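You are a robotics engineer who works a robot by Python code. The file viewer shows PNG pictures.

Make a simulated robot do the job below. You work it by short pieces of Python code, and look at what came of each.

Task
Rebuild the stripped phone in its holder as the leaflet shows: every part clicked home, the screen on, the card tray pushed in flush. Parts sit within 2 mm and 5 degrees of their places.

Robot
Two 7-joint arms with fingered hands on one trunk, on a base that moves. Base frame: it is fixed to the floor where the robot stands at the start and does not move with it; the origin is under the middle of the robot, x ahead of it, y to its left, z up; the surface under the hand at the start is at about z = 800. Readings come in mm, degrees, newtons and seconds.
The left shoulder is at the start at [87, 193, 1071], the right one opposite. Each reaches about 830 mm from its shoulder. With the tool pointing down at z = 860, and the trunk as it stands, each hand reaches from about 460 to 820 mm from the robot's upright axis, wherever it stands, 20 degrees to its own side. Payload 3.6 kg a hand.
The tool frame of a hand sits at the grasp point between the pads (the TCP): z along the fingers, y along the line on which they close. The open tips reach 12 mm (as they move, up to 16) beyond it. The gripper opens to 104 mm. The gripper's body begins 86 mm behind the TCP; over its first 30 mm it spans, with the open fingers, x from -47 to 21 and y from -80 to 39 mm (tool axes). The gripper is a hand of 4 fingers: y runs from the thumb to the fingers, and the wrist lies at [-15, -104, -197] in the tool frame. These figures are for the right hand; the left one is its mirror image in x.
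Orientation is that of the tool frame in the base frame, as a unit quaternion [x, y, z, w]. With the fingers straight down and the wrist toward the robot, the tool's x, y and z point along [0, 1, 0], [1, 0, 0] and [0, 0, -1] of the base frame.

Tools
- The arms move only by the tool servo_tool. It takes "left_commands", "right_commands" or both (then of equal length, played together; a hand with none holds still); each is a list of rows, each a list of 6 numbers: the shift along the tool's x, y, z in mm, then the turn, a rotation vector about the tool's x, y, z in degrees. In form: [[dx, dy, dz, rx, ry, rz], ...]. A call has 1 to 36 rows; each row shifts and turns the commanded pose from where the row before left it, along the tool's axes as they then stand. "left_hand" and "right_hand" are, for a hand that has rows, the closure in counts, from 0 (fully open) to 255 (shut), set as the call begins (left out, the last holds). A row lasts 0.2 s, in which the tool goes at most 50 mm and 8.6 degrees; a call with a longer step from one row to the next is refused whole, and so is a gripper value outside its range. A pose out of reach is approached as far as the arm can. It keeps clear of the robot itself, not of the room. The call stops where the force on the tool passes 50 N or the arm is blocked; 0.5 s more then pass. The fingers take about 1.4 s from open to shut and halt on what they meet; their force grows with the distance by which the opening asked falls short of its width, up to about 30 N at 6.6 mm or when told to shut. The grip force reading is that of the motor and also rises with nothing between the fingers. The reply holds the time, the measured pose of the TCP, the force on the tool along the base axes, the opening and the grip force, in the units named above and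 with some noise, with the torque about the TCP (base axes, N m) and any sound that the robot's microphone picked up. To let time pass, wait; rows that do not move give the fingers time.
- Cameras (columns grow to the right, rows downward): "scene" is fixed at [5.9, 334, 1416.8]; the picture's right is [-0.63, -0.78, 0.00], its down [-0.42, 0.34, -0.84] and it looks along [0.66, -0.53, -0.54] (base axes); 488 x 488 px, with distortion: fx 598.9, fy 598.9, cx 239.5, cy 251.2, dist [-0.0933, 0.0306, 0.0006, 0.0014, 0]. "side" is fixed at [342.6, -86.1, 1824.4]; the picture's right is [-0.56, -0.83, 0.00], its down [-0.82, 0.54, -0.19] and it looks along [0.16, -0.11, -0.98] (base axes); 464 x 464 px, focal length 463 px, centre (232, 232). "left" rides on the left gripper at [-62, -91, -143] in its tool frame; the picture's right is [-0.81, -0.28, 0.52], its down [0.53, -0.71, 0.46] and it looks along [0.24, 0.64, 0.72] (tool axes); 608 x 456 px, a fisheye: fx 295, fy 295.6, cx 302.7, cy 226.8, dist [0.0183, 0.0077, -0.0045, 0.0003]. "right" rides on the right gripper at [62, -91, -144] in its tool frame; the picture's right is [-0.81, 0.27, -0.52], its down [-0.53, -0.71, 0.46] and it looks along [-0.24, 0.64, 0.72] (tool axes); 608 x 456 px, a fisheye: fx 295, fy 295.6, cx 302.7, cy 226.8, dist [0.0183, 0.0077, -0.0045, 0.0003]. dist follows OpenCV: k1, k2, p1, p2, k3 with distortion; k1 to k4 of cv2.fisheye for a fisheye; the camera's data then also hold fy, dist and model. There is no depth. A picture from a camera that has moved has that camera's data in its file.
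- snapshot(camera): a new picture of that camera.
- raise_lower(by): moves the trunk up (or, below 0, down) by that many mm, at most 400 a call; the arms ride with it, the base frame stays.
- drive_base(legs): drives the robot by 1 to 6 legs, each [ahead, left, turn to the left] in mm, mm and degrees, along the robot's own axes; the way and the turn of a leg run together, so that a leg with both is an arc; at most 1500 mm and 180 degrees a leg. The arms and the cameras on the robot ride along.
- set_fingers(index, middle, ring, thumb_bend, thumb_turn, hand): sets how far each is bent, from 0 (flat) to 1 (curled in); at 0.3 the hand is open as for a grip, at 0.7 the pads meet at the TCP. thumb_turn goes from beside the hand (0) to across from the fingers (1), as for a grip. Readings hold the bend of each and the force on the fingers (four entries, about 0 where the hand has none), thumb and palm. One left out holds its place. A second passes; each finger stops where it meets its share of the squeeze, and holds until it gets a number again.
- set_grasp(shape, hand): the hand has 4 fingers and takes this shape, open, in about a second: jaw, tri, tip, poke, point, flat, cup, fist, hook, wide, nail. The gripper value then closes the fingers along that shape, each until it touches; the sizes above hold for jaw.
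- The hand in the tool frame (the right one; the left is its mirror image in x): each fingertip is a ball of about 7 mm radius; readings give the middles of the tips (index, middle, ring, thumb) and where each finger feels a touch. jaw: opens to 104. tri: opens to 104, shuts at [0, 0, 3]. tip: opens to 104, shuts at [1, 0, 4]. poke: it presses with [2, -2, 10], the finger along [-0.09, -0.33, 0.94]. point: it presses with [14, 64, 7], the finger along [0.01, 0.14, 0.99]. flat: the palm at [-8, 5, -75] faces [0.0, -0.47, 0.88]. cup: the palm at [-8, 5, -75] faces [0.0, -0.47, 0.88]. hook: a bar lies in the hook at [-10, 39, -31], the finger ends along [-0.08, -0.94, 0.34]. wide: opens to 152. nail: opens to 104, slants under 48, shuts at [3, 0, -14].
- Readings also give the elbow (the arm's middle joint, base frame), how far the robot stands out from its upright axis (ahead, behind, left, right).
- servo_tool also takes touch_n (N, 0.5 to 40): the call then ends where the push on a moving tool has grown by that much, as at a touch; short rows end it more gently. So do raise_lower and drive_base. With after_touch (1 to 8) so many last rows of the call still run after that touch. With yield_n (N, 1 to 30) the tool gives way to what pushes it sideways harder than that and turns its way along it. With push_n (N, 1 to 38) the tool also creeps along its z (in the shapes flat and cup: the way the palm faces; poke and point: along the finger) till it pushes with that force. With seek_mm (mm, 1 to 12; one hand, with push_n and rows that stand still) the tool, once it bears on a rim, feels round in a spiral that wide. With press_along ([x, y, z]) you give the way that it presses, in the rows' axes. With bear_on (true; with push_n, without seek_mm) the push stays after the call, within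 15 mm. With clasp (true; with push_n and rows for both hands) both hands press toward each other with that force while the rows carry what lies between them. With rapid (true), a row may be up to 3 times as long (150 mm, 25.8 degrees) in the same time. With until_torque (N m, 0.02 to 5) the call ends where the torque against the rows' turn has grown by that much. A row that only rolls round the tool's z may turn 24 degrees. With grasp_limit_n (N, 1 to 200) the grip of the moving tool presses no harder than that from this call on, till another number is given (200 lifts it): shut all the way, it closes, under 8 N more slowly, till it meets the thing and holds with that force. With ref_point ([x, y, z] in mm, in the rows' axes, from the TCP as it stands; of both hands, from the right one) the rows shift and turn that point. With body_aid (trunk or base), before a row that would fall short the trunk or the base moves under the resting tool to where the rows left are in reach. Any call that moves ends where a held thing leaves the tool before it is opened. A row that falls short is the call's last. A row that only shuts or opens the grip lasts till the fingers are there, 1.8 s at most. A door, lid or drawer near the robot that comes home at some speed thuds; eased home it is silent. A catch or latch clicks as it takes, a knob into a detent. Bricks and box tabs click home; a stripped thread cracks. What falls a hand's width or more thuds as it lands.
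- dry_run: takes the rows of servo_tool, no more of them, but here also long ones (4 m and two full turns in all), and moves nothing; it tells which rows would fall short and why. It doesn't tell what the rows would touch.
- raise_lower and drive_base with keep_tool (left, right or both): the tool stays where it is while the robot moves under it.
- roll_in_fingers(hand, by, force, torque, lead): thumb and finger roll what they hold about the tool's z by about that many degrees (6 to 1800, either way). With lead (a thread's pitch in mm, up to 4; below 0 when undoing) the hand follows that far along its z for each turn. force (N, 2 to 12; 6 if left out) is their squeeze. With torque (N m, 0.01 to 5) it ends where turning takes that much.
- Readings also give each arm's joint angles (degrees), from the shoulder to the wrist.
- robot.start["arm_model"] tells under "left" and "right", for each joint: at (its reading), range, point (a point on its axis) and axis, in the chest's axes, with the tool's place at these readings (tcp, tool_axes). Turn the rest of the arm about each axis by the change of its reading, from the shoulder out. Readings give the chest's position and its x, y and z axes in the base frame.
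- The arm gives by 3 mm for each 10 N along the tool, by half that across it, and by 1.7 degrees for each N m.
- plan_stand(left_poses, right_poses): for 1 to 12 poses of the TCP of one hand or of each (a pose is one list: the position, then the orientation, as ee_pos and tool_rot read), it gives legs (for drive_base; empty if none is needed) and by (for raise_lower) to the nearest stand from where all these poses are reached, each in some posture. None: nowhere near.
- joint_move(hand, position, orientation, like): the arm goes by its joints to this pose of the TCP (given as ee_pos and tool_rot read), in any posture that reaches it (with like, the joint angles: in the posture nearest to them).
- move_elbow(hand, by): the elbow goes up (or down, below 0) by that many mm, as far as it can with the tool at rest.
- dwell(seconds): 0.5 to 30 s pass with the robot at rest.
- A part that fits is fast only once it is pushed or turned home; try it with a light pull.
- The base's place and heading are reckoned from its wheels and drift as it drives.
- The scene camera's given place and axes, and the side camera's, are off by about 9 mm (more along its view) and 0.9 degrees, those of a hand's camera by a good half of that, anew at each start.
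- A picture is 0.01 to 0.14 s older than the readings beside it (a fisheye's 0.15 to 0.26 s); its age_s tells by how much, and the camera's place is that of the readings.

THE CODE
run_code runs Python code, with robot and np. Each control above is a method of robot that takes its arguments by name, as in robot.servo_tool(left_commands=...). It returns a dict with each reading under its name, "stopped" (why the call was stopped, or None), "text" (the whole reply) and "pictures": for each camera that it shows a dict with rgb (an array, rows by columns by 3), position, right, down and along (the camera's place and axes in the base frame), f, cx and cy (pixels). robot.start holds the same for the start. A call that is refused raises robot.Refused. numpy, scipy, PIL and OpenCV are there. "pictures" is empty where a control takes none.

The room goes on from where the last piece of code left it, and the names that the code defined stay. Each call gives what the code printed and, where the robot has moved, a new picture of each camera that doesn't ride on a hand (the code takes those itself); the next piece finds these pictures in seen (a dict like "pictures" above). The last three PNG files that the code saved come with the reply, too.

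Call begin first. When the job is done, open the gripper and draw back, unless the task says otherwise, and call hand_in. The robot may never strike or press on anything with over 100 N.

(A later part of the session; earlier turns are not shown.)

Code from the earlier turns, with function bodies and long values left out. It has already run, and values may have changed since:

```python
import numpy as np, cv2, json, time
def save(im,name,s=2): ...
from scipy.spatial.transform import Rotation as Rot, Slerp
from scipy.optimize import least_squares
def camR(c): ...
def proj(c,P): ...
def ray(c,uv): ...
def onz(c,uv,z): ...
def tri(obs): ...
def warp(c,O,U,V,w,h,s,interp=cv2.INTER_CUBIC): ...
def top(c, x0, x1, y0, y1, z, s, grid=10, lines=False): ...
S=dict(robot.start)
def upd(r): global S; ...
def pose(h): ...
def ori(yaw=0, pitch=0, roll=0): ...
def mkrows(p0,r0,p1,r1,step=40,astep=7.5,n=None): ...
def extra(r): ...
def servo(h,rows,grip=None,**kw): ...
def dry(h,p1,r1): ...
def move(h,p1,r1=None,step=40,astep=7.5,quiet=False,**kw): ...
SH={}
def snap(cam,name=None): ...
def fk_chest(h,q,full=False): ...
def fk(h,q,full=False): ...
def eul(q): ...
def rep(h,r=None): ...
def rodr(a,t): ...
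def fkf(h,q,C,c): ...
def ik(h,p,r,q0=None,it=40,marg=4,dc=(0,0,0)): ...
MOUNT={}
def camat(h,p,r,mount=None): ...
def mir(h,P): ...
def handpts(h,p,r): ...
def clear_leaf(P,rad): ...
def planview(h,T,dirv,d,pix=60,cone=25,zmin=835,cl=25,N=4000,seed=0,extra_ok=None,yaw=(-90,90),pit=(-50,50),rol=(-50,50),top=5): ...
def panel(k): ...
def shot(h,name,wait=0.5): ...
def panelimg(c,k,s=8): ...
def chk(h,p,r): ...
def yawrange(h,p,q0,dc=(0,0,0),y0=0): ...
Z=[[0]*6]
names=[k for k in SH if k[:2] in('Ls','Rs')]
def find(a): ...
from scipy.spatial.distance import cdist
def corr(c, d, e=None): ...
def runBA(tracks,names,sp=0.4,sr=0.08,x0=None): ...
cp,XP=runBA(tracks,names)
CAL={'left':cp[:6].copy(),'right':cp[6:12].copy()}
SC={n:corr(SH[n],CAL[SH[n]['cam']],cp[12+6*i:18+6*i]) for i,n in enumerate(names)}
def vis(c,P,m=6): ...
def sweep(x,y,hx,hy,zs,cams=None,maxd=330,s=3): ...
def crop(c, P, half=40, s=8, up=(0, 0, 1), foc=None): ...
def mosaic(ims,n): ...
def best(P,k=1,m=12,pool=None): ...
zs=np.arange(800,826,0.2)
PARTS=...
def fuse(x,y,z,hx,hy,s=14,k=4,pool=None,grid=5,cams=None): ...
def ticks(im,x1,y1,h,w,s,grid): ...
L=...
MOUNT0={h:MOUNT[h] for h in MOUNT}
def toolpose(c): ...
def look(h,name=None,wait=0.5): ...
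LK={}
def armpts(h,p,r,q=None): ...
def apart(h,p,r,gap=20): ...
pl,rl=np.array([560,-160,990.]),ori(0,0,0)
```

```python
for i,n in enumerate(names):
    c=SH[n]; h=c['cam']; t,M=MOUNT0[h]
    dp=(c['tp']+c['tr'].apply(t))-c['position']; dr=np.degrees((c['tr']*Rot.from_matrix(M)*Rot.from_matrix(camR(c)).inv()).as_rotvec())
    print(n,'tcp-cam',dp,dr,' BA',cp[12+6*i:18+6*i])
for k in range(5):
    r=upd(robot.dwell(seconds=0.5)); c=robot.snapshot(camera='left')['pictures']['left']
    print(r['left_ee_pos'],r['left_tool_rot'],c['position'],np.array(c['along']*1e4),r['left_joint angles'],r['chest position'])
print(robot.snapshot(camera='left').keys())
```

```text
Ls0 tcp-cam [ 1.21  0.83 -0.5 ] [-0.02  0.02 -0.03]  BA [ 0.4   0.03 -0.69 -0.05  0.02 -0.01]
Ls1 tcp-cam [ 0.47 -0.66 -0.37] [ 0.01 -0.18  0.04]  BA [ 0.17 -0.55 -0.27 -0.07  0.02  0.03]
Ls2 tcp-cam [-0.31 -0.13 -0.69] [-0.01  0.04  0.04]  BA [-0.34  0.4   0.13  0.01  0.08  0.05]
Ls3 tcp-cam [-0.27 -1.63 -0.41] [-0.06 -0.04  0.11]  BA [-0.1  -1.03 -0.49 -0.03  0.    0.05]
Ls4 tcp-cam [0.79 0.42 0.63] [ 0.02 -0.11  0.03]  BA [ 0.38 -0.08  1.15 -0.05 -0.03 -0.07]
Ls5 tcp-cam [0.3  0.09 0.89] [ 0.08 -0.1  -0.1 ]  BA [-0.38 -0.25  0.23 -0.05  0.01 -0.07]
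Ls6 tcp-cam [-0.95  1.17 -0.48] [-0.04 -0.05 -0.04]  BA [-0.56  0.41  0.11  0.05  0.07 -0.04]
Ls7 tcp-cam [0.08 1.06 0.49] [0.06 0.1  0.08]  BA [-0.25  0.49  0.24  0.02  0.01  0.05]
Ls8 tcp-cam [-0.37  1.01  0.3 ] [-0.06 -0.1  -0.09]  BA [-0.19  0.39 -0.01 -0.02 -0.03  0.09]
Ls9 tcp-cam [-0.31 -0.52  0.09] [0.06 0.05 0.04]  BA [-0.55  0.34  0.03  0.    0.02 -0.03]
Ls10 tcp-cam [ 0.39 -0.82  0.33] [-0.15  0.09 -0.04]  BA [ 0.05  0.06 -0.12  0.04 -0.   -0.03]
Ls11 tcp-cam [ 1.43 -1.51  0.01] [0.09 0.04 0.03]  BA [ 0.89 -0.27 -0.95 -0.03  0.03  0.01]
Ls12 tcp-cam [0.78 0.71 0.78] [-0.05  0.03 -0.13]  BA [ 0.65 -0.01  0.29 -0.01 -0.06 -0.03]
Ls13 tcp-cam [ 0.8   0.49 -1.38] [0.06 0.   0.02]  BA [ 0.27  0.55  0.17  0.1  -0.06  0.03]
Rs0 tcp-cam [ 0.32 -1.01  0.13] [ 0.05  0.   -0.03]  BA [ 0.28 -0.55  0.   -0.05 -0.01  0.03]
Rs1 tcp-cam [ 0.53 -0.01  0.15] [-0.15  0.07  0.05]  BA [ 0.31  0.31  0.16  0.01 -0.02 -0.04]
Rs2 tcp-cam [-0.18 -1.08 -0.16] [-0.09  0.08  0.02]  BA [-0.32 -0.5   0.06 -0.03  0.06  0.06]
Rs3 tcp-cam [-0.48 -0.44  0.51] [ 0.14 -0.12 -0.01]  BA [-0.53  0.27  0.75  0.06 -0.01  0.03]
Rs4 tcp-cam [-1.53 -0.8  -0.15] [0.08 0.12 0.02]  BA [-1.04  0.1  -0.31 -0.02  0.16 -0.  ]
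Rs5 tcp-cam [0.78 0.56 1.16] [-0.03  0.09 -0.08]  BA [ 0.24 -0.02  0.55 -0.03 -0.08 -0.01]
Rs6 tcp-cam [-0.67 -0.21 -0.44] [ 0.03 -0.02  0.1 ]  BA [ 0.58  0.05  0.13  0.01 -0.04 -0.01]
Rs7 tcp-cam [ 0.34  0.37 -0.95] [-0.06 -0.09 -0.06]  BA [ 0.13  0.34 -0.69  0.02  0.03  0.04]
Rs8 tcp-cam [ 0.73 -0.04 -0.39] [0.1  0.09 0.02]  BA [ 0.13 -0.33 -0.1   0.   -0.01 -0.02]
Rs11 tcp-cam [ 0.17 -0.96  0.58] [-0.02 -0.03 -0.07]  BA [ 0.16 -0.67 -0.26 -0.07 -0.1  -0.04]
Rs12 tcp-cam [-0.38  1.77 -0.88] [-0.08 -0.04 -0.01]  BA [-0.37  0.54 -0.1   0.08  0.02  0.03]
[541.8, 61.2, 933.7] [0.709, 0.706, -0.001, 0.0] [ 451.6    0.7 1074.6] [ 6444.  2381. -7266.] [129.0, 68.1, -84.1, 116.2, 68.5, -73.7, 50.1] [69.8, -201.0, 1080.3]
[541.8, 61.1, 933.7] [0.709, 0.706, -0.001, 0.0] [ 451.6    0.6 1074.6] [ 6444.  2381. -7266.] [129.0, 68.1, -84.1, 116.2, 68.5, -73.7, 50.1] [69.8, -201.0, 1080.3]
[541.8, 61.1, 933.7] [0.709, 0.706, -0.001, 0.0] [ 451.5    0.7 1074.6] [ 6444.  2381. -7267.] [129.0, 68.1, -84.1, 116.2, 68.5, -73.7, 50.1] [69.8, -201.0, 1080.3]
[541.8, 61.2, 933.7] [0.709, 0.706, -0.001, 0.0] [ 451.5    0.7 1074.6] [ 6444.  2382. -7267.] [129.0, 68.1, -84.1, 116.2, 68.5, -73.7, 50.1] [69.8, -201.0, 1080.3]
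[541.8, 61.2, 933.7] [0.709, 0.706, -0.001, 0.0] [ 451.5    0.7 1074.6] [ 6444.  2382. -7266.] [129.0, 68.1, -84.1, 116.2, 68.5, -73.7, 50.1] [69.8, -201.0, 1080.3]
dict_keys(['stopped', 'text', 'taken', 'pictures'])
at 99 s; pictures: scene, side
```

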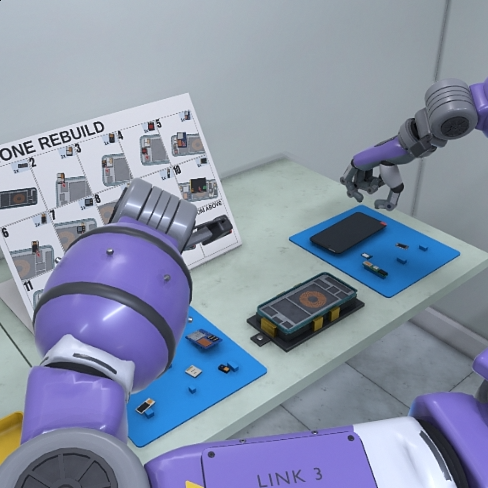

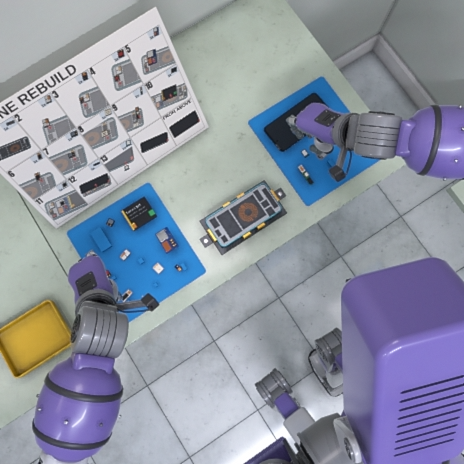

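```python
def look(h,name=None,wait=0.5):
    if wait: upd(robot.dwell(seconds=wait))
    c0=snap(h); c=corr(c0,CAL[h]); c2=camat(h,c0['tp'],c0['tr'])
    c['position']=(c['position']+c2['position'])/2
    c['tp'],c['tr']=toolpose(c)
    if name: LK[name]=c
    return c
for pl,a in(([580,-170,990.],(0,0,0)),([580,-170,990.],(-25,0,0)),([580,-170,990.],(20,0,0))):
    pl=np.array(pl); rl=ori(*a); print(pl,a,ik('left',pl,rl)[:2])
    V=planview('right',pl+[0,0,12],rl.apply([1,0,0.25]),95,cone=22,N=15000,extra_ok=apart('left',pl,rl,15),zmin=850,pix=40,top=3)
```

```text
[ 580. -170.  990.] (0, 0, 0) (array([135.83,  26.98, -83.14,  99.37,  66.93, -88.59,  71.11]), True)
[ 580. -170.  990.] (-25, 0, 0) (array([134.05,  32.52, -81.37,  98.77,  75.38, -74.85,  43.44]), True)
[ 642.83 -254.51  881.81] [ 1.  8. 18.] [82. 62.] 12 [-45. 142.  71.  99.  55. -45.  85.]
[ 666.3  -264.11  915.34] [ 7. 17.  8.] [86. 85.] 15 [-60. 142.  96.  99.  43. -59.  67.]
[ 661.24 -217.73  882.9 ] [ 8.  9. 30.] [ 69. 119.] 2 [-57. 143.  85.  90.  66. -33.  65.]
[ 580. -170.  990.] (20, 0, 0) (array([ 136.54,   20.75,  -84.1 ,   95.22,   64.94, -100.68,   89.19]), True)
at 99 s; pictures: none, as the robot has not moved
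```

```python
pl,rl=np.array([580,-170,990.]),ori(-25,0,0)
move('left',pl,rl)
pr,rr=np.array([655,-275,900.]),ori(4,12,12)
A,ra=armpts('left',pl,rl); p0,r0=pose('right')
for s in np.linspace(0,1,6):
    B,rb=armpts('right',p0+(pr-p0)*s,r0*Rot.from_rotvec((r0.inv()*rr).as_rotvec()*s)); print((cdist(A,B)-ra[:,None]-rb[None]).min().round(),end=' ')
print(dry('right',pr,rr),chk('right',pr,rr))
move('right',pr,rr)
c=look('right','tip0'); p,r=pose('left'); T=p+r.apply([-2,0,-18])
print(c['position']-T,S['left_fingertips'])
im=crop(c,T,(40,30),16)
save(im,'a.png',1); save(c['rgb'],'r.png')
```

```text
left t 100.7 p [ 580.  -172.2  990. ] ypr [-24.9   0.   -0.2] F [0.2, -0.2, -0.4] w 22.5 g 0.0 stop None ["left joints allow a turn about the tool's z of: [110.0, -130.0]"]
145.0 125.0 107.0 93.0 73.0 55.0 every row is in reach
right fingertips at the last pose, as now bent (base frame): [[664.0, -275.0, 918.0], [638.0, -294.0, 943.0], [635.0, -312.0, 947.0], [628.0, -277.0, 912.0]] (78, 876)
right t 102.3 p [ 648.1 -274.4  900.7] ypr [ 3.6 11.6 12.5] F [0.3, 0.5, -0.9] w 22.6 g 0.0 stop None ["right joints allow a turn about the tool's z of: [20.0, -30.0]"]
[-59.82 -78.4   27.33] [[-2.1, 18.1, -13.8], [7.8, -4.4, -46.5], [24.9, -7.3, -54.7], [-3.5, -18.5, -15.4]]
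at 103 s; pictures: scene, side, a.png, r.png
```

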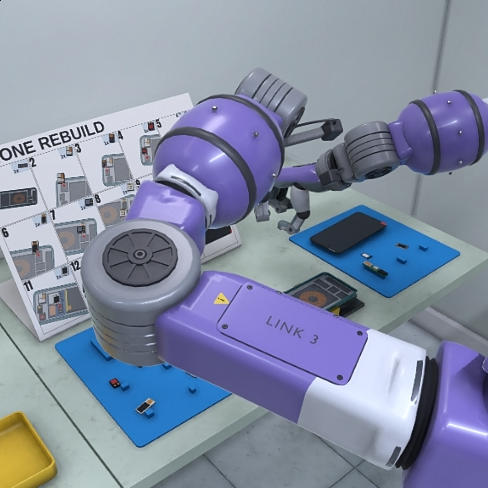

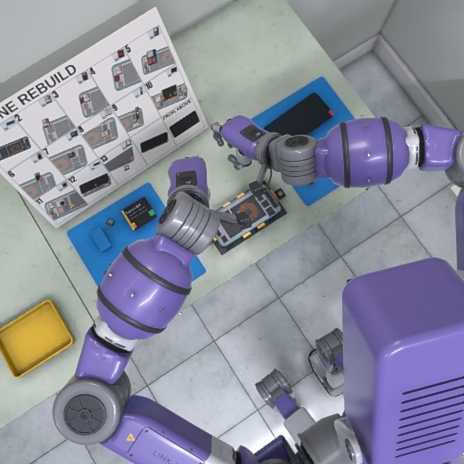

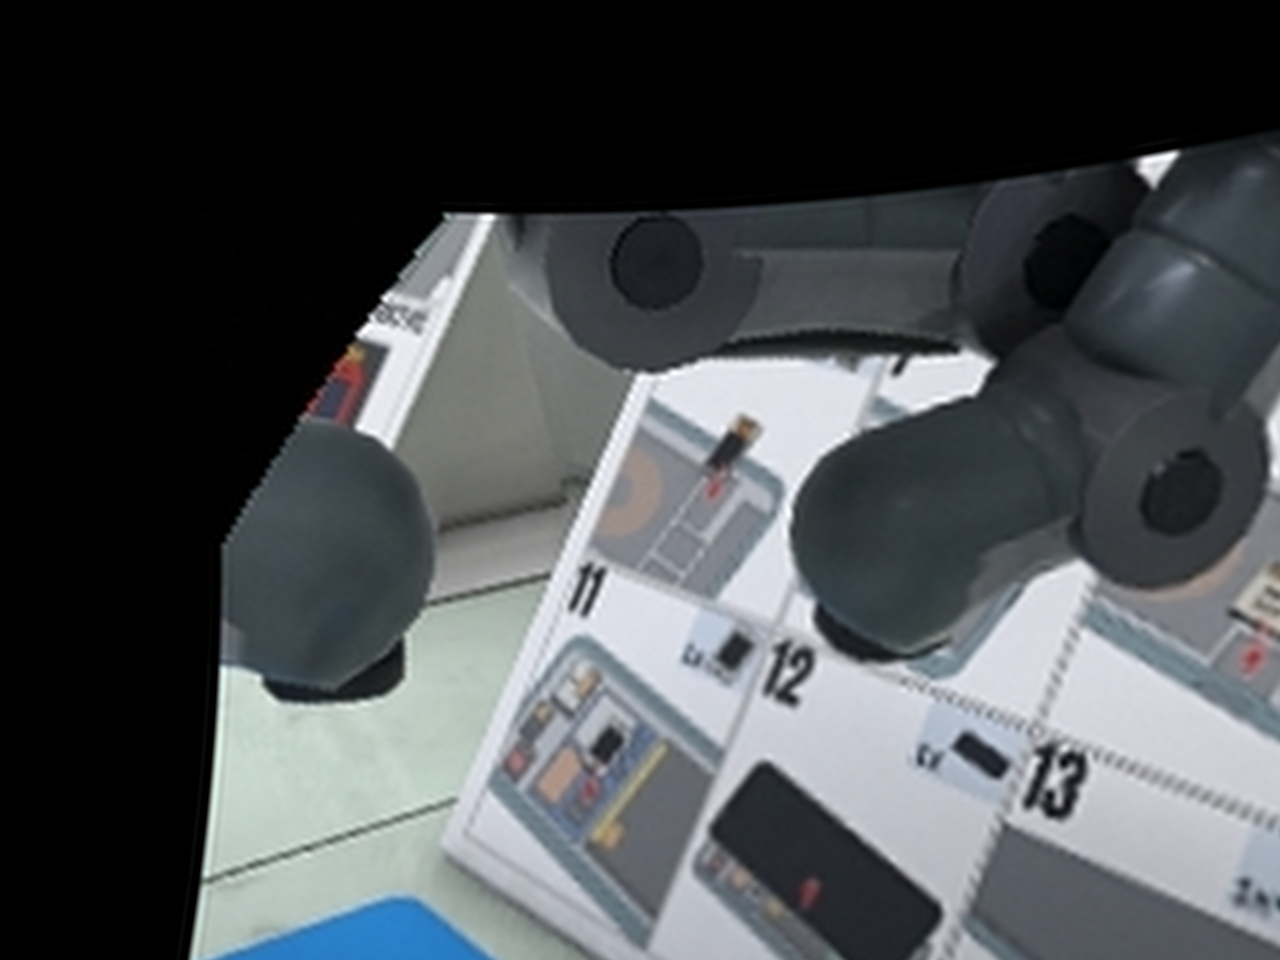

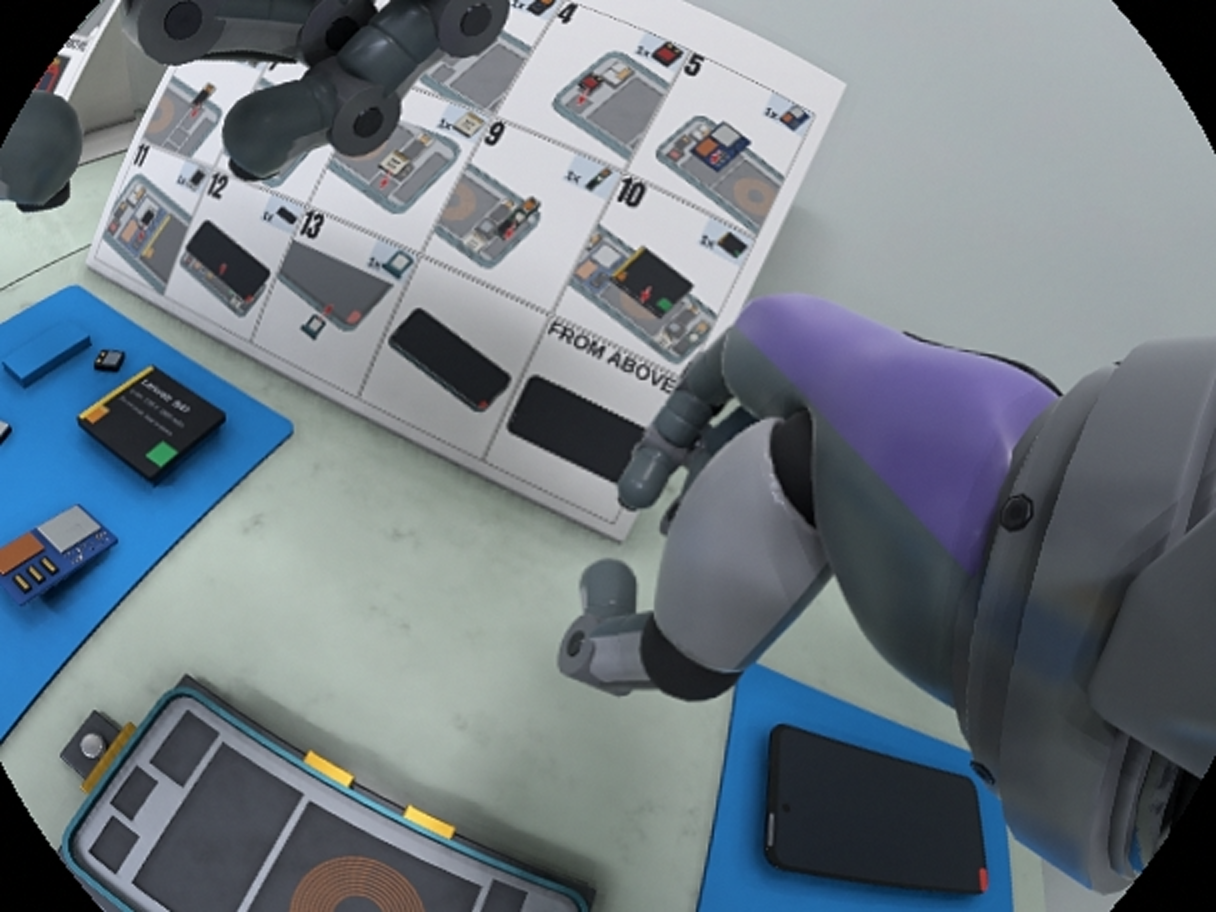

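```python
pl=np.array([608,-180,975.])
B,rb=armpts('right',*pose('right')); A,ra=armpts('left',pl,rl); print((cdist(A,B)-ra[:,None]-rb[None]).min())
move('left',pl,rl)
def sideview(c,h,s=14,x=-2):
    p,r=pose(h); O=p+r.apply([x,-45,-45]); im=warp(c,O,r.apply([0,1,0]),r.apply([0,0,1]),90,50,s,cv2.INTER_LANCZOS4).copy()
    for t in np.array(S[h+'_fingertips'])[[0,3]]:
        cv2.circle(im,(int((t[1]+45)*s),int((t[2]+45)*s)),7*s,(255,255,0),1); cv2.circle(im,(int((t[1]+45)*s),int((t[2]+45)*s)),3,(255,255,0),-1)
    return im
c=look('right','tip1'); print(c['position']-pl); ims=[sideview(c,'left')]
servo('left',Z*4,grip=235); c=look('right','tip2'); ims.append(sideview(c,'left')); print(S['left_fingertips'],S['left_width'])
save(np.vstack(ims),'a.png',1); save(c['rgb'],'r.png')
```

```text
32.95149597284576
left t 103.4 p [ 606.8 -179.3  971.8] ypr [-24.9  -0.2  -0.1] F [-0.9, 0.6, -0.4] w 22.5 g 0.0 stop None ["left joints allow a turn about the tool's z of: [90.0, -120.0]"]
[-88.7  -72.96  61.15]
[[-3.7, 12.6, -13.1], [7.8, -4.4, -46.5], [24.6, -6.2, -56.1], [-3.1, -11.2, -15.0]] 8.9
at 106 s; pictures: scene, side, a.png, r.png
```

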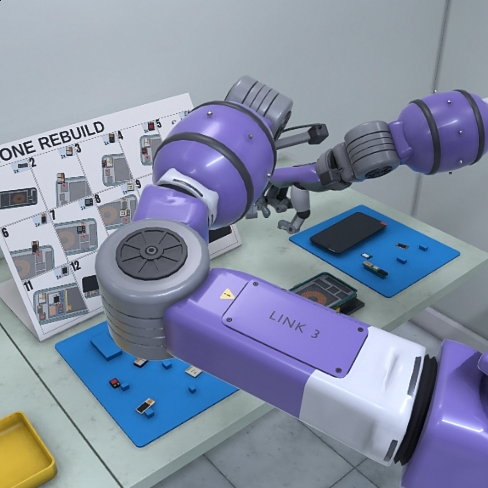

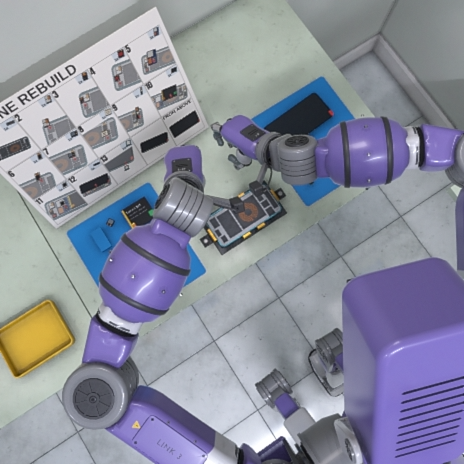

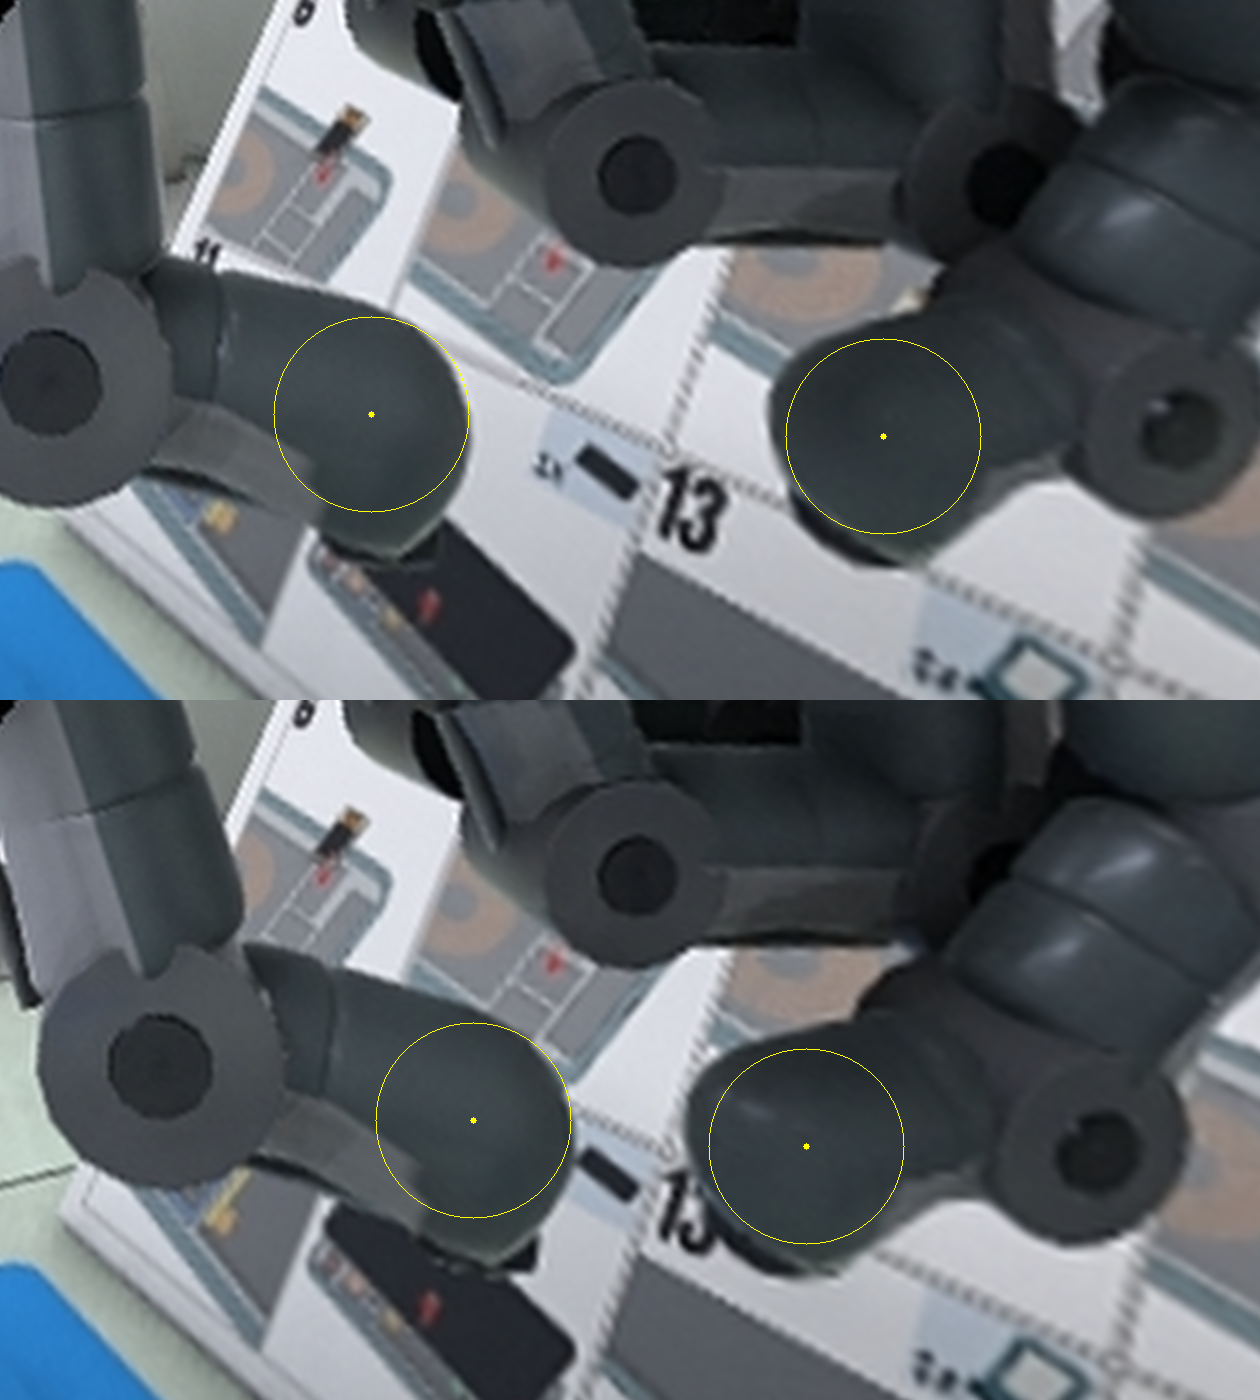

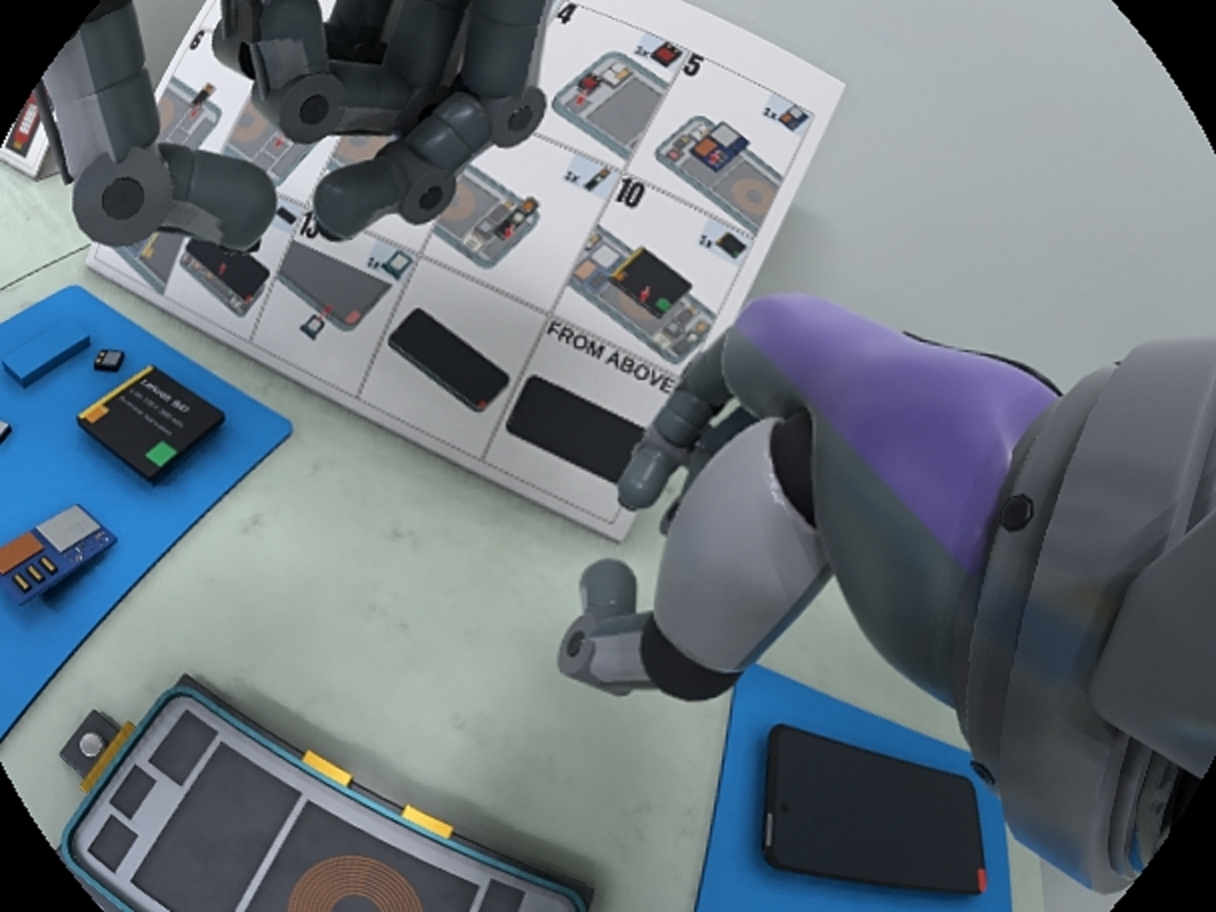

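```python
rl=ori(-48,0,-28); T=np.array([607,-178,985.]); pl=T-rl.apply([-2,0,-10])
A,ra=armpts('left',pl,rl); print((cdist(A,B)-ra[:,None]-rb[None]).min(),dry('left',pl,rl),chk('left',pl,rl))
move('left',pl,rl)
ims=[]
for g in(215,175):
    servo('left',Z*4,grip=g); c=look('right'); p,r=pose('left'); print(r.inv().apply(c['position']-p),S['left_fingertips'],S['left_width'])
    im=sideview(c,'left'); ticks(im,45,45,50,90,14,5); ims.append(im)
save(np.vstack(ims),'a.png',1)
```

```text
28.032857761808785 every row is in reach
left fingertips at the last pose, as now bent (base frame): [[615.0, -184.0, 987.0], [625.0, -154.0, 1011.0], [636.0, -139.0, 1011.0], [600.0, -165.0, 988.0]] (145, 952)
left t 107.6 p [ 604.7 -177.3  974.1] ypr [-48.1   0.1 -28.2] F [-0.1, 0.1, -0.2] w 8.9 g 0.0 stop None ["left joints allow a turn about the tool's z of: [40.0, -120.0]"]
[-129.79   -1.75   -0.58] [[-2.8, 14.4, -12.6], [7.8, -4.4, -46.5], [24.6, -6.2, -56.1], [-2.9, -15.6, -15.1]] 15.6
[-129.79   -1.75   -0.58] [[-2.1, 23.0, -12.6], [7.8, -4.4, -46.5], [24.6, -6.2, -56.1], [-1.5, -24.9, -15.2]] 32.2
at 111 s; pictures: scene, side, a.png
```

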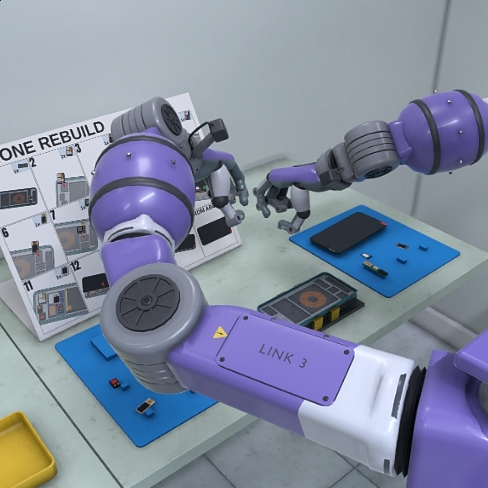

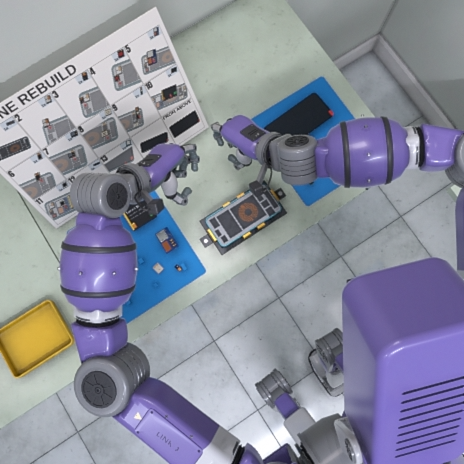

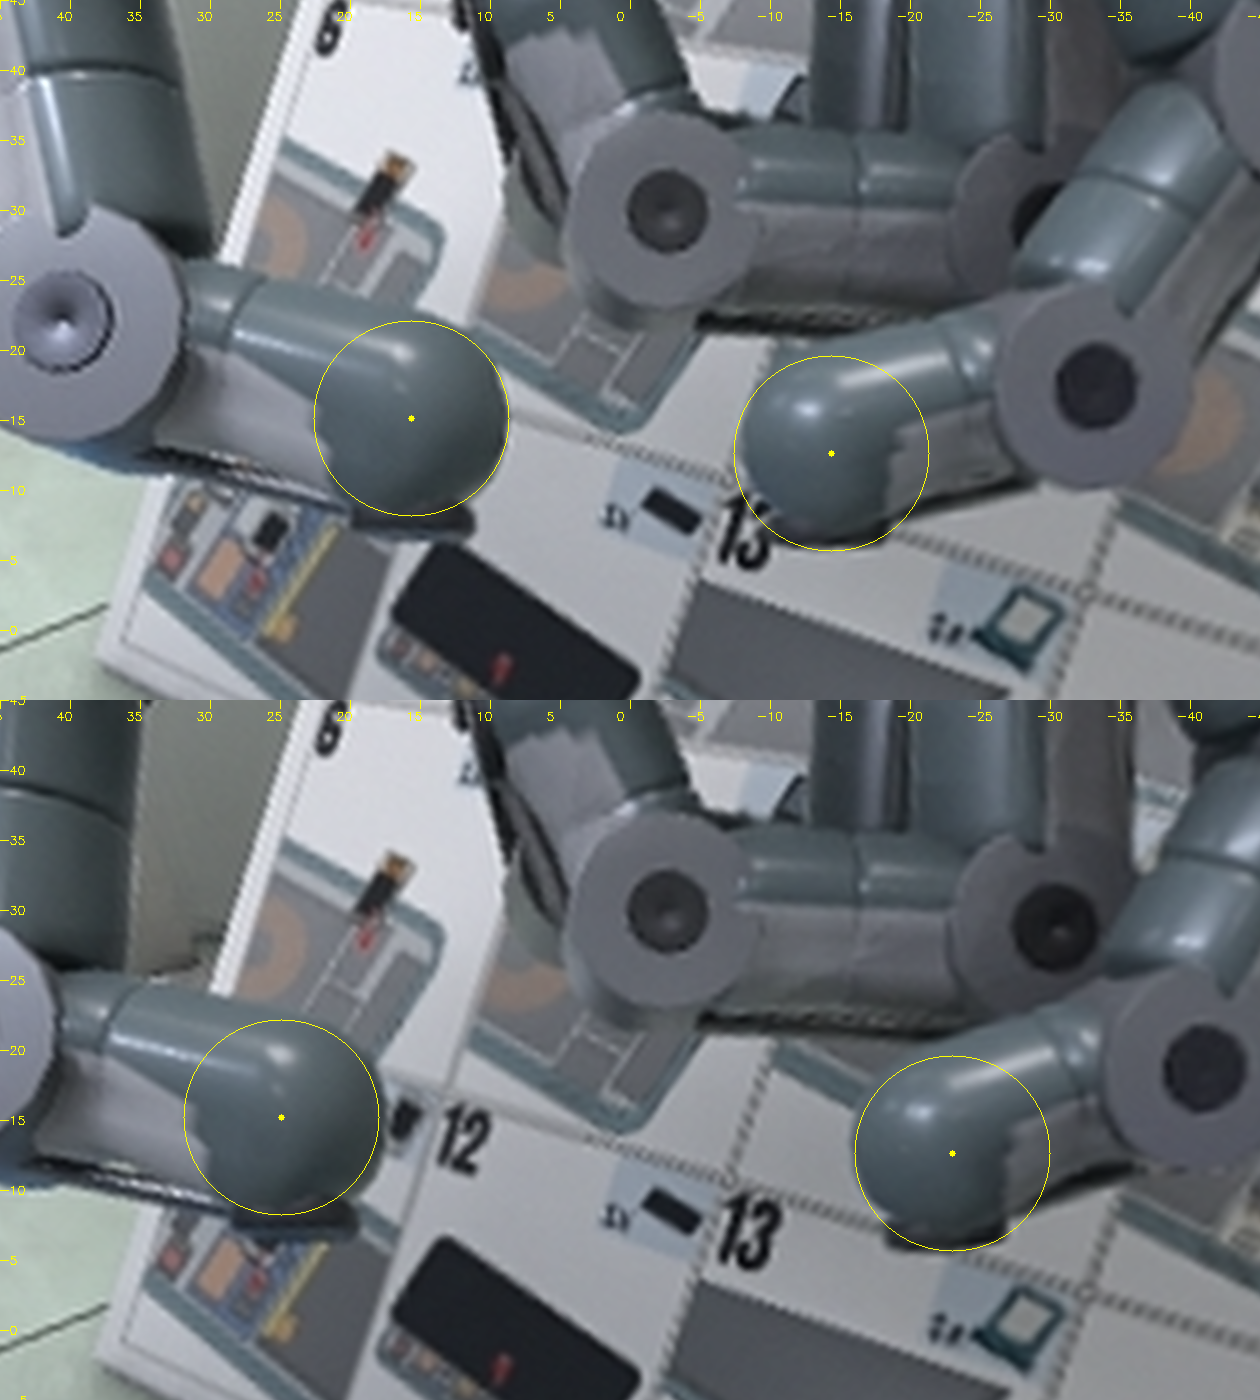

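```python
move('right',[600,-430,920],ori(0,0,0))
move('left',[570,-60,930],ori(0,0,0))
ZP=827.3
POCK=dict(rcam=(546.1,-179.8,23.4,14.4),fcam=(522.6,-174.3,16.4,9.4),ear=(504.1,-178.3,15.4,11.4),mb=(526.6,-205.8,58.4,32.4),bat=(526.7,-255.7,56.4,62.4),mot=(545.2,-295.7,27.4,12.4),spk=(521.1,-297.7,15.4,16.4),sim=(500.6,-297.7,19.4,16.4),chg=(526.6,-314.1,52.4,11.4))
from scipy.ndimage import map_coordinates
def gray(c):
    if 'g' not in c: c['g']=c['rgb'].astype(np.float32).mean(2)
    return c['g']
def rect_edges(x,y,lx,ly,z,ang=0,step=1.5,inset=1.2,sides='FNLR'):
    R=Rot.from_euler('z',ang,degrees=True); P=[];N=[];I=[]
    for sd,(n,hl,hw) in dict(F=([1,0,0],lx/2,ly/2),N=([-1,0,0],lx/2,ly/2),L=([0,1,0],ly/2,lx/2),R=([0,-1,0],ly/2,lx/2)).items():
        if sd not in sides: continue
        n=np.array(n,float); t=np.cross([0,0,1],n)
        for s in np.linspace(-hw+inset,hw-inset,max(2,int(2*hw/step))): P.append(R.apply(n*hl+t*s)+[x,y,z]); N.append(R.apply(n)); I.append(sd)
    return np.array(P),np.array(N),I
def edge_meas(c,P,N,rng=1.2,lo=None):
    # dark inside, light outside; returns offset along N and quality
    ts=np.arange(-rng-0.9,rng+0.91,0.1); T=np.cross([0,0,1],N)
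    prof=0
    for o in(-0.5,0,0.5):
        uv=proj(c,P[:,None]+N[:,None]*ts[None,:,None]+T[:,None]*o); prof=prof+map_coordinates(gray(c),[uv[...,1],uv[...,0]],order=3,prefilter=True,mode='constant')/3
    from scipy.ndimage import gaussian_filter1d
    g=gaussian_filter1d(prof,2.5,axis=1,order=1); k=9+g[:,9:-9].argmax(1); i=np.arange(len(P))
    a,b,d=g[i,k-1],g[i,k],g[i,k+1]; off=ts[k]+0.1*np.clip((a-d)/(2*(a-2*b+d)-1e-9),-1,1)
    dark=prof[i,k-8]; light=prof[i,k+8]
    uv=proj(c,P+N*off[:,None]); ok=(light>1.5*dark)&(light-dark>30)&(k>9)&(k<len(ts)-10)&(dark>15)
    col=lambda s:np.stack([map_coordinates(c['rgb'][...,j].astype(np.float32),proj(c,P+N*(off[:,None]+s)).T[::-1],order=1) for j in range(3)],1)
    A=col(0.8); ok&=(A.max(1)-A.min(1))<0.22*A.max(1)
    return off,ok,uv
PLACED=[]
def phone_model():
    Ps=[];Ns=[]
    for k,(x,y,lx,ly) in POCK.items():
        if k in PLACED: continue
        P,N,_=rect_edges(x,y,lx,ly,ZP,sides='FLR' if k=='sim' else ('FNL' if k=='chg' else 'FNLR')); Ps.append(P);Ns.append(N)
    return np.vstack(Ps),np.vstack(Ns)
def adjust(c,e,ctr):
    Rm=Rot.from_rotvec(np.radians(e[3:])); R=Rm.as_matrix()@camR(c); o=dict(c)
    o.update(position=c['position']+e[:3],right=R[:,0],down=R[:,1],along=R[:,2]); return o
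def fix(c,quiet=False,sp=0.5,sr=0.08):
    P,N=phone_model(); gray(c); e=np.zeros(6)
    for rng in(1.3,0.7,0.5):
        cc=adjust(c,e,None); off,ok,uv=edge_meas(cc,P,N,rng)
        if ok.sum()<15: print('fix failed'); return c
        def f(e):
            Q=onz(adjust(c,e,None),uv[ok],ZP); r=((Q-P[ok])*N[ok]).sum(1)/0.15
            return np.r_[np.sign(r)*np.sqrt(np.log1p(r*r))*0.7,e[:3]/sp,e[3:]/sr]
        e=least_squares(f,e,diff_step=None,x_scale=[1,1,1,.2,.2,.2]).x
    o=adjust(c,e,None); off,ok,uv=edge_meas(o,P,N,0.5); o['tp'],o['tr']=toolpose(o)
    if not quiet: print('fix',c['cam'],e,'n',ok.sum(),'mad',np.median(np.abs(off[ok])).round(3),'bias',np.median(off[ok]).round(3))
    return o
FX={}
for n in SC:
    if np.linalg.norm(SC[n]['position']-[527,-243,827])<300: print(n,end=' '); FX[n]=fix(SC[n])
for k,(x,y,lx,ly) in POCK.items():
    P,N,I=rect_edges(x,y,lx,ly,ZP); I=np.array(I); acc={s:[] for s in'FNLR'}
    for n in('Ls9','Ls10','Ls11','Ls12','Rs7','Rs8','Rs11','Rs12'):
        off,ok,uv=edge_meas(FX[n],P,N,0.6)
        for s in acc: acc[s]+=list(off[ok&(I==s)])
    print(k,{s:(round(float(np.median(v)),2) if len(v)>5 else None) for s,v in acc.items()})
```

```text
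right t 112.7 p [ 600.2 -431.7  918.3] ypr [ 0.2 -0.1 -0.2] F [-0.1, 0.1, -0.6] w 22.6 g 0.1 stop None ["right joints allow a turn about the tool's z of: [70.0, -110.0]"]
left t 114.8 p [568.2 -59.  928.3] ypr [-0.2  0.6 -0.2] F [0.3, 0.1, -1.4] w 32.2 g 0.1 stop None ["left joints allow a turn about the tool's z of: [150.0, -150.0]"]
Ls1 fix failed
Ls2 fix failed
Ls3 fix left [-0.    0.12 -0.14  0.02 -0.    0.  ] n 28 mad 0.041 bias 0.018
Ls4 fix failed
Ls8 fix left [-0.03  0.22  0.18 -0.06 -0.02 -0.01] n 344 mad 0.046 bias 0.004
Ls9 fix left [-0.11  0.14  0.06 -0.06 -0.03 -0.02] n 546 mad 0.043 bias -0.007
Ls10 fix left [-0.1  -0.06 -0.02 -0.01 -0.02  0.03] n 562 mad 0.072 bias 0.013
Ls11 fix left [ 0.05 -0.12  0.11  0.   -0.01  0.01] n 561 mad 0.055 bias 0.004
Ls12 fix left [ 0.11  0.06  0.24  0.    0.03 -0.05] n 557 mad 0.079 bias 0.005
Ls13 fix left [ 0.03  0.02 -0.12 -0.05 -0.04  0.02] n 446 mad 0.059 bias -0.026
Rs1 fix failed
Rs2 fix failed
Rs3 fix failed
Rs5 fix right [ 0.09 -0.01 -0.    0.   -0.   -0.03] n 45 mad 0.029 bias -0.002
Rs6 fix right [-0.1  -0.18  0.57  0.02  0.05 -0.01] n 442 mad 0.066 bias 0.031
Rs7 fix right [ 0.16  0.01  0.21 -0.02  0.04  0.01] n 562 mad 0.044 bias 0.019
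Rs8 fix right [ 0.13 -0.02  0.22 -0.    0.05 -0.11] n 562 mad 0.101 bias 0.052
Rs11 fix right [-0.43 -0.18  0.61  0.01 -0.03 -0.02] n 556 mad 0.109 bias 0.007
Rs12 fix right [-0.22  0.49 -0.32 -0.09 -0.11 -0.05] n 485 mad 0.084 bias 0.002
rcam {'F': 0.03, 'N': -0.02, 'L': 0.01, 'R': 0.06}
fcam {'F': 0.04, 'N': -0.01, 'L': -0.0, 'R': 0.04}
ear {'F': 0.05, 'N': -0.02, 'L': -0.02, 'R': 0.05}
mb {'F': 0.03, 'N': -0.02, 'L': 0.03, 'R': -0.02}
bat {'F': -0.03, 'N': 0.07, 'L': -0.03, 'R': 0.01}
mot {'F': 0.01, 'N': 0.08, 'L': 0.07, 'R': -0.04}
spk {'F': 0.07, 'N': -0.02, 'L': 0.03, 'R': -0.02}
sim {'F': 0.06, 'N': None, 'L': 0.02, 'R': 0.02}
chg {'F': 0.11, 'N': -0.04, 'L': -0.05, 'R': 0.05}
at 115 s; pictures: scene, side
```

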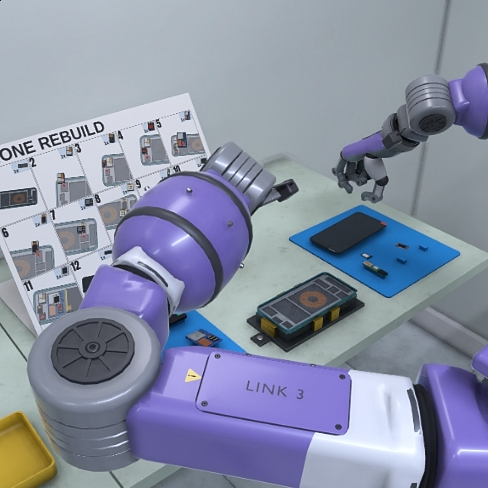

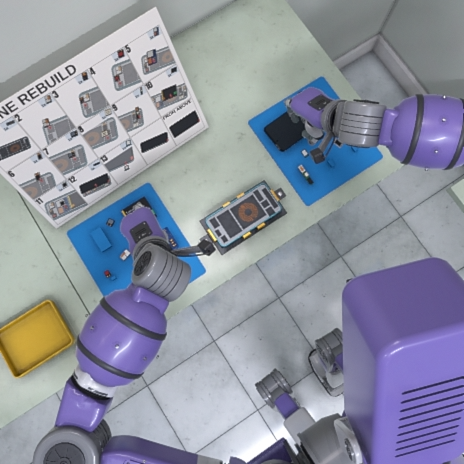

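```python
print(dry('left',[546,-180,850],ori(-90)))
move('left',[546,-178,870],ori(-90))
move('left',[546,-178,845],ori(-90))
def wrow(h,d,dyaw=0):
    r=pose(h)[1]; return [float(v) for v in np.r_[r.inv().apply(d),r.inv().apply([0,0,dyaw])]]
NP=np.array([-2.6,0,-6.3])
def nailpt(c): return c['tp']+c['tr'].apply(mir('left' if c['cam']=='right' else 'right',NP))
c=fix(look('left')); prev=nailpt(c); pr_=pose('left')[0]; print(prev,eul(c['tr']))
save(c['rgb'],'l.png')
for d in([0,0,0],[0.3,0,0],[0.3,0,0],[0,0.3,0],[0,0.3,0],[-0.5,0,0],[0,-0.5,0],[0,0,-0.5],[0,0,-0.5],[0,0,1],[1,1,0],[-1,-1,0]):
    servo('left',[wrow('left',d)]); c=fix(look('left'),True); n=nailpt(c); print(d,'vis',n-prev,'read',pose('left')[0]-pr_,eul(c['tr']),S['chest position'],S['left_joint angles']); prev=n; pr_=pose('left')[0]
```

```text
every row is in reach
left fingertips at the last pose, as now bent (base frame): [[545.0, -203.0, 863.0], [556.0, -176.0, 898.0], [572.0, -173.0, 906.0], [545.0, -156.0, 866.0]]
left t 117.9 p [ 547.6 -178.4  870.4] ypr [-90.1  -0.5  -0. ] F [0.3, -0.1, 0.1] w 32.2 g 0.0 stop None ["left joints allow a turn about the tool's z of: [80.0, -220.0]"]
left t 118.5 p [ 546.7 -177.7  845.3] ypr [-90.2   0.   -0.5] F [0.4, 0.1, -1.1] w 32.2 g 0.0 stop None ["left joints allow a turn about the tool's z of: [120.0, -210.0]"]
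fix left [-1.26 -0.28 -0.02  0.01  0.07  0.02] n 421 mad 0.075 bias -0.001
[ 543.65 -178.19  851.11] [-90.19   0.04  -0.45]
[0, 0, 0] vis [ 1.42 -0.14  0.18] read [0.1 0.  0.1] [-90.18   0.1   -0.41] [69.4, -200.0, 1079.4] [114.9, 31.9, -80.5, 84.8, 106.3, -65.4, -43.1]
[0.3, 0, 0] vis [-1.49  0.04  0.14] read [-0.1  0.   0. ] [-90.21   0.07  -0.44] [69.4, -200.0, 1079.4] [114.9, 31.9, -80.5, 84.8, 106.3, -65.4, -43.1]
[0.3, 0, 0] vis [0.01 0.02 0.06] read [0. 0. 0.] [-90.2    0.05  -0.45] [69.4, -200.0, 1079.4] [114.9, 31.9, -80.5, 84.8, 106.3, -65.4, -43.1]
[0, 0.3, 0] vis [ 0.   -0.   -0.04] read [0. 0. 0.] [-90.2    0.06  -0.43] [69.4, -200.0, 1079.4] [114.9, 31.9, -80.5, 84.8, 106.3, -65.4, -43.1]
[0, 0.3, 0] vis [-0.    0.01  0.01] read [0. 0. 0.] [-90.2    0.06  -0.43] [69.4, -200.0, 1079.4] [114.9, 31.9, -80.5, 84.8, 106.3, -65.4, -43.1]
[-0.5, 0, 0] vis [-0.81  0.72 -0.1 ] read [-2.3 -0.2 -2.2] [-90.17   0.08  -0.39] [69.4, -200.0, 1079.4] [114.9, 32.1, -80.5, 85.0, 106.3, -65.4, -43.0]
[0, -0.5, 0] vis [-0.65 -0.83  0.08] read [0.2 0.7 1.7] [-90.2    0.05  -0.44] [69.4, -200.0, 1079.4] [114.9, 32.1, -80.5, 85.2, 106.2, -65.3, -42.8]
[0, 0, -0.5] vis [ 1.4   0.04 -0.06] read [ 2.2 -1.2  0.6] [-90.21   0.04  -0.45] [69.4, -200.0, 1079.4] [114.8, 31.9, -80.5, 84.8, 106.2, -65.5, -43.0]
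[0, 0, -0.5] vis [-0.63  0.01 -0.02] read [-1.   1.1 -1.6] [-90.17   0.07  -0.42] [69.4, -200.0, 1079.4] [114.8, 32.0, -80.5, 85.0, 106.2, -65.4, -42.9]
[0, 0, 1] vis [-0.85  0.69  1.19] read [-1.4 -0.3  2.6] [-90.18   0.03  -0.39] [69.4, -200.0, 1079.4] [114.9, 32.2, -80.4, 85.3, 106.2, -65.5, -42.8]
[1, 1, 0] vis [ 1.43  0.05 -0.06] read [ 3.3  0.1 -0.7] [-90.21   0.03  -0.46] [69.4, -200.0, 1079.4] [114.9, 32.0, -80.3, 84.8, 106.3, -65.6, -43.0]
[-1, -1, 0] vis [-0.6  -0.85 -0.31] read [-1.4 -0.7 -1.8] [-90.2    0.12  -0.41] [69.4, -200.0, 1079.4] [114.9, 32.0, -80.4, 85.0, 106.2, -65.5, -42.8]
at 130 s; pictures: scene, side, l.png
```

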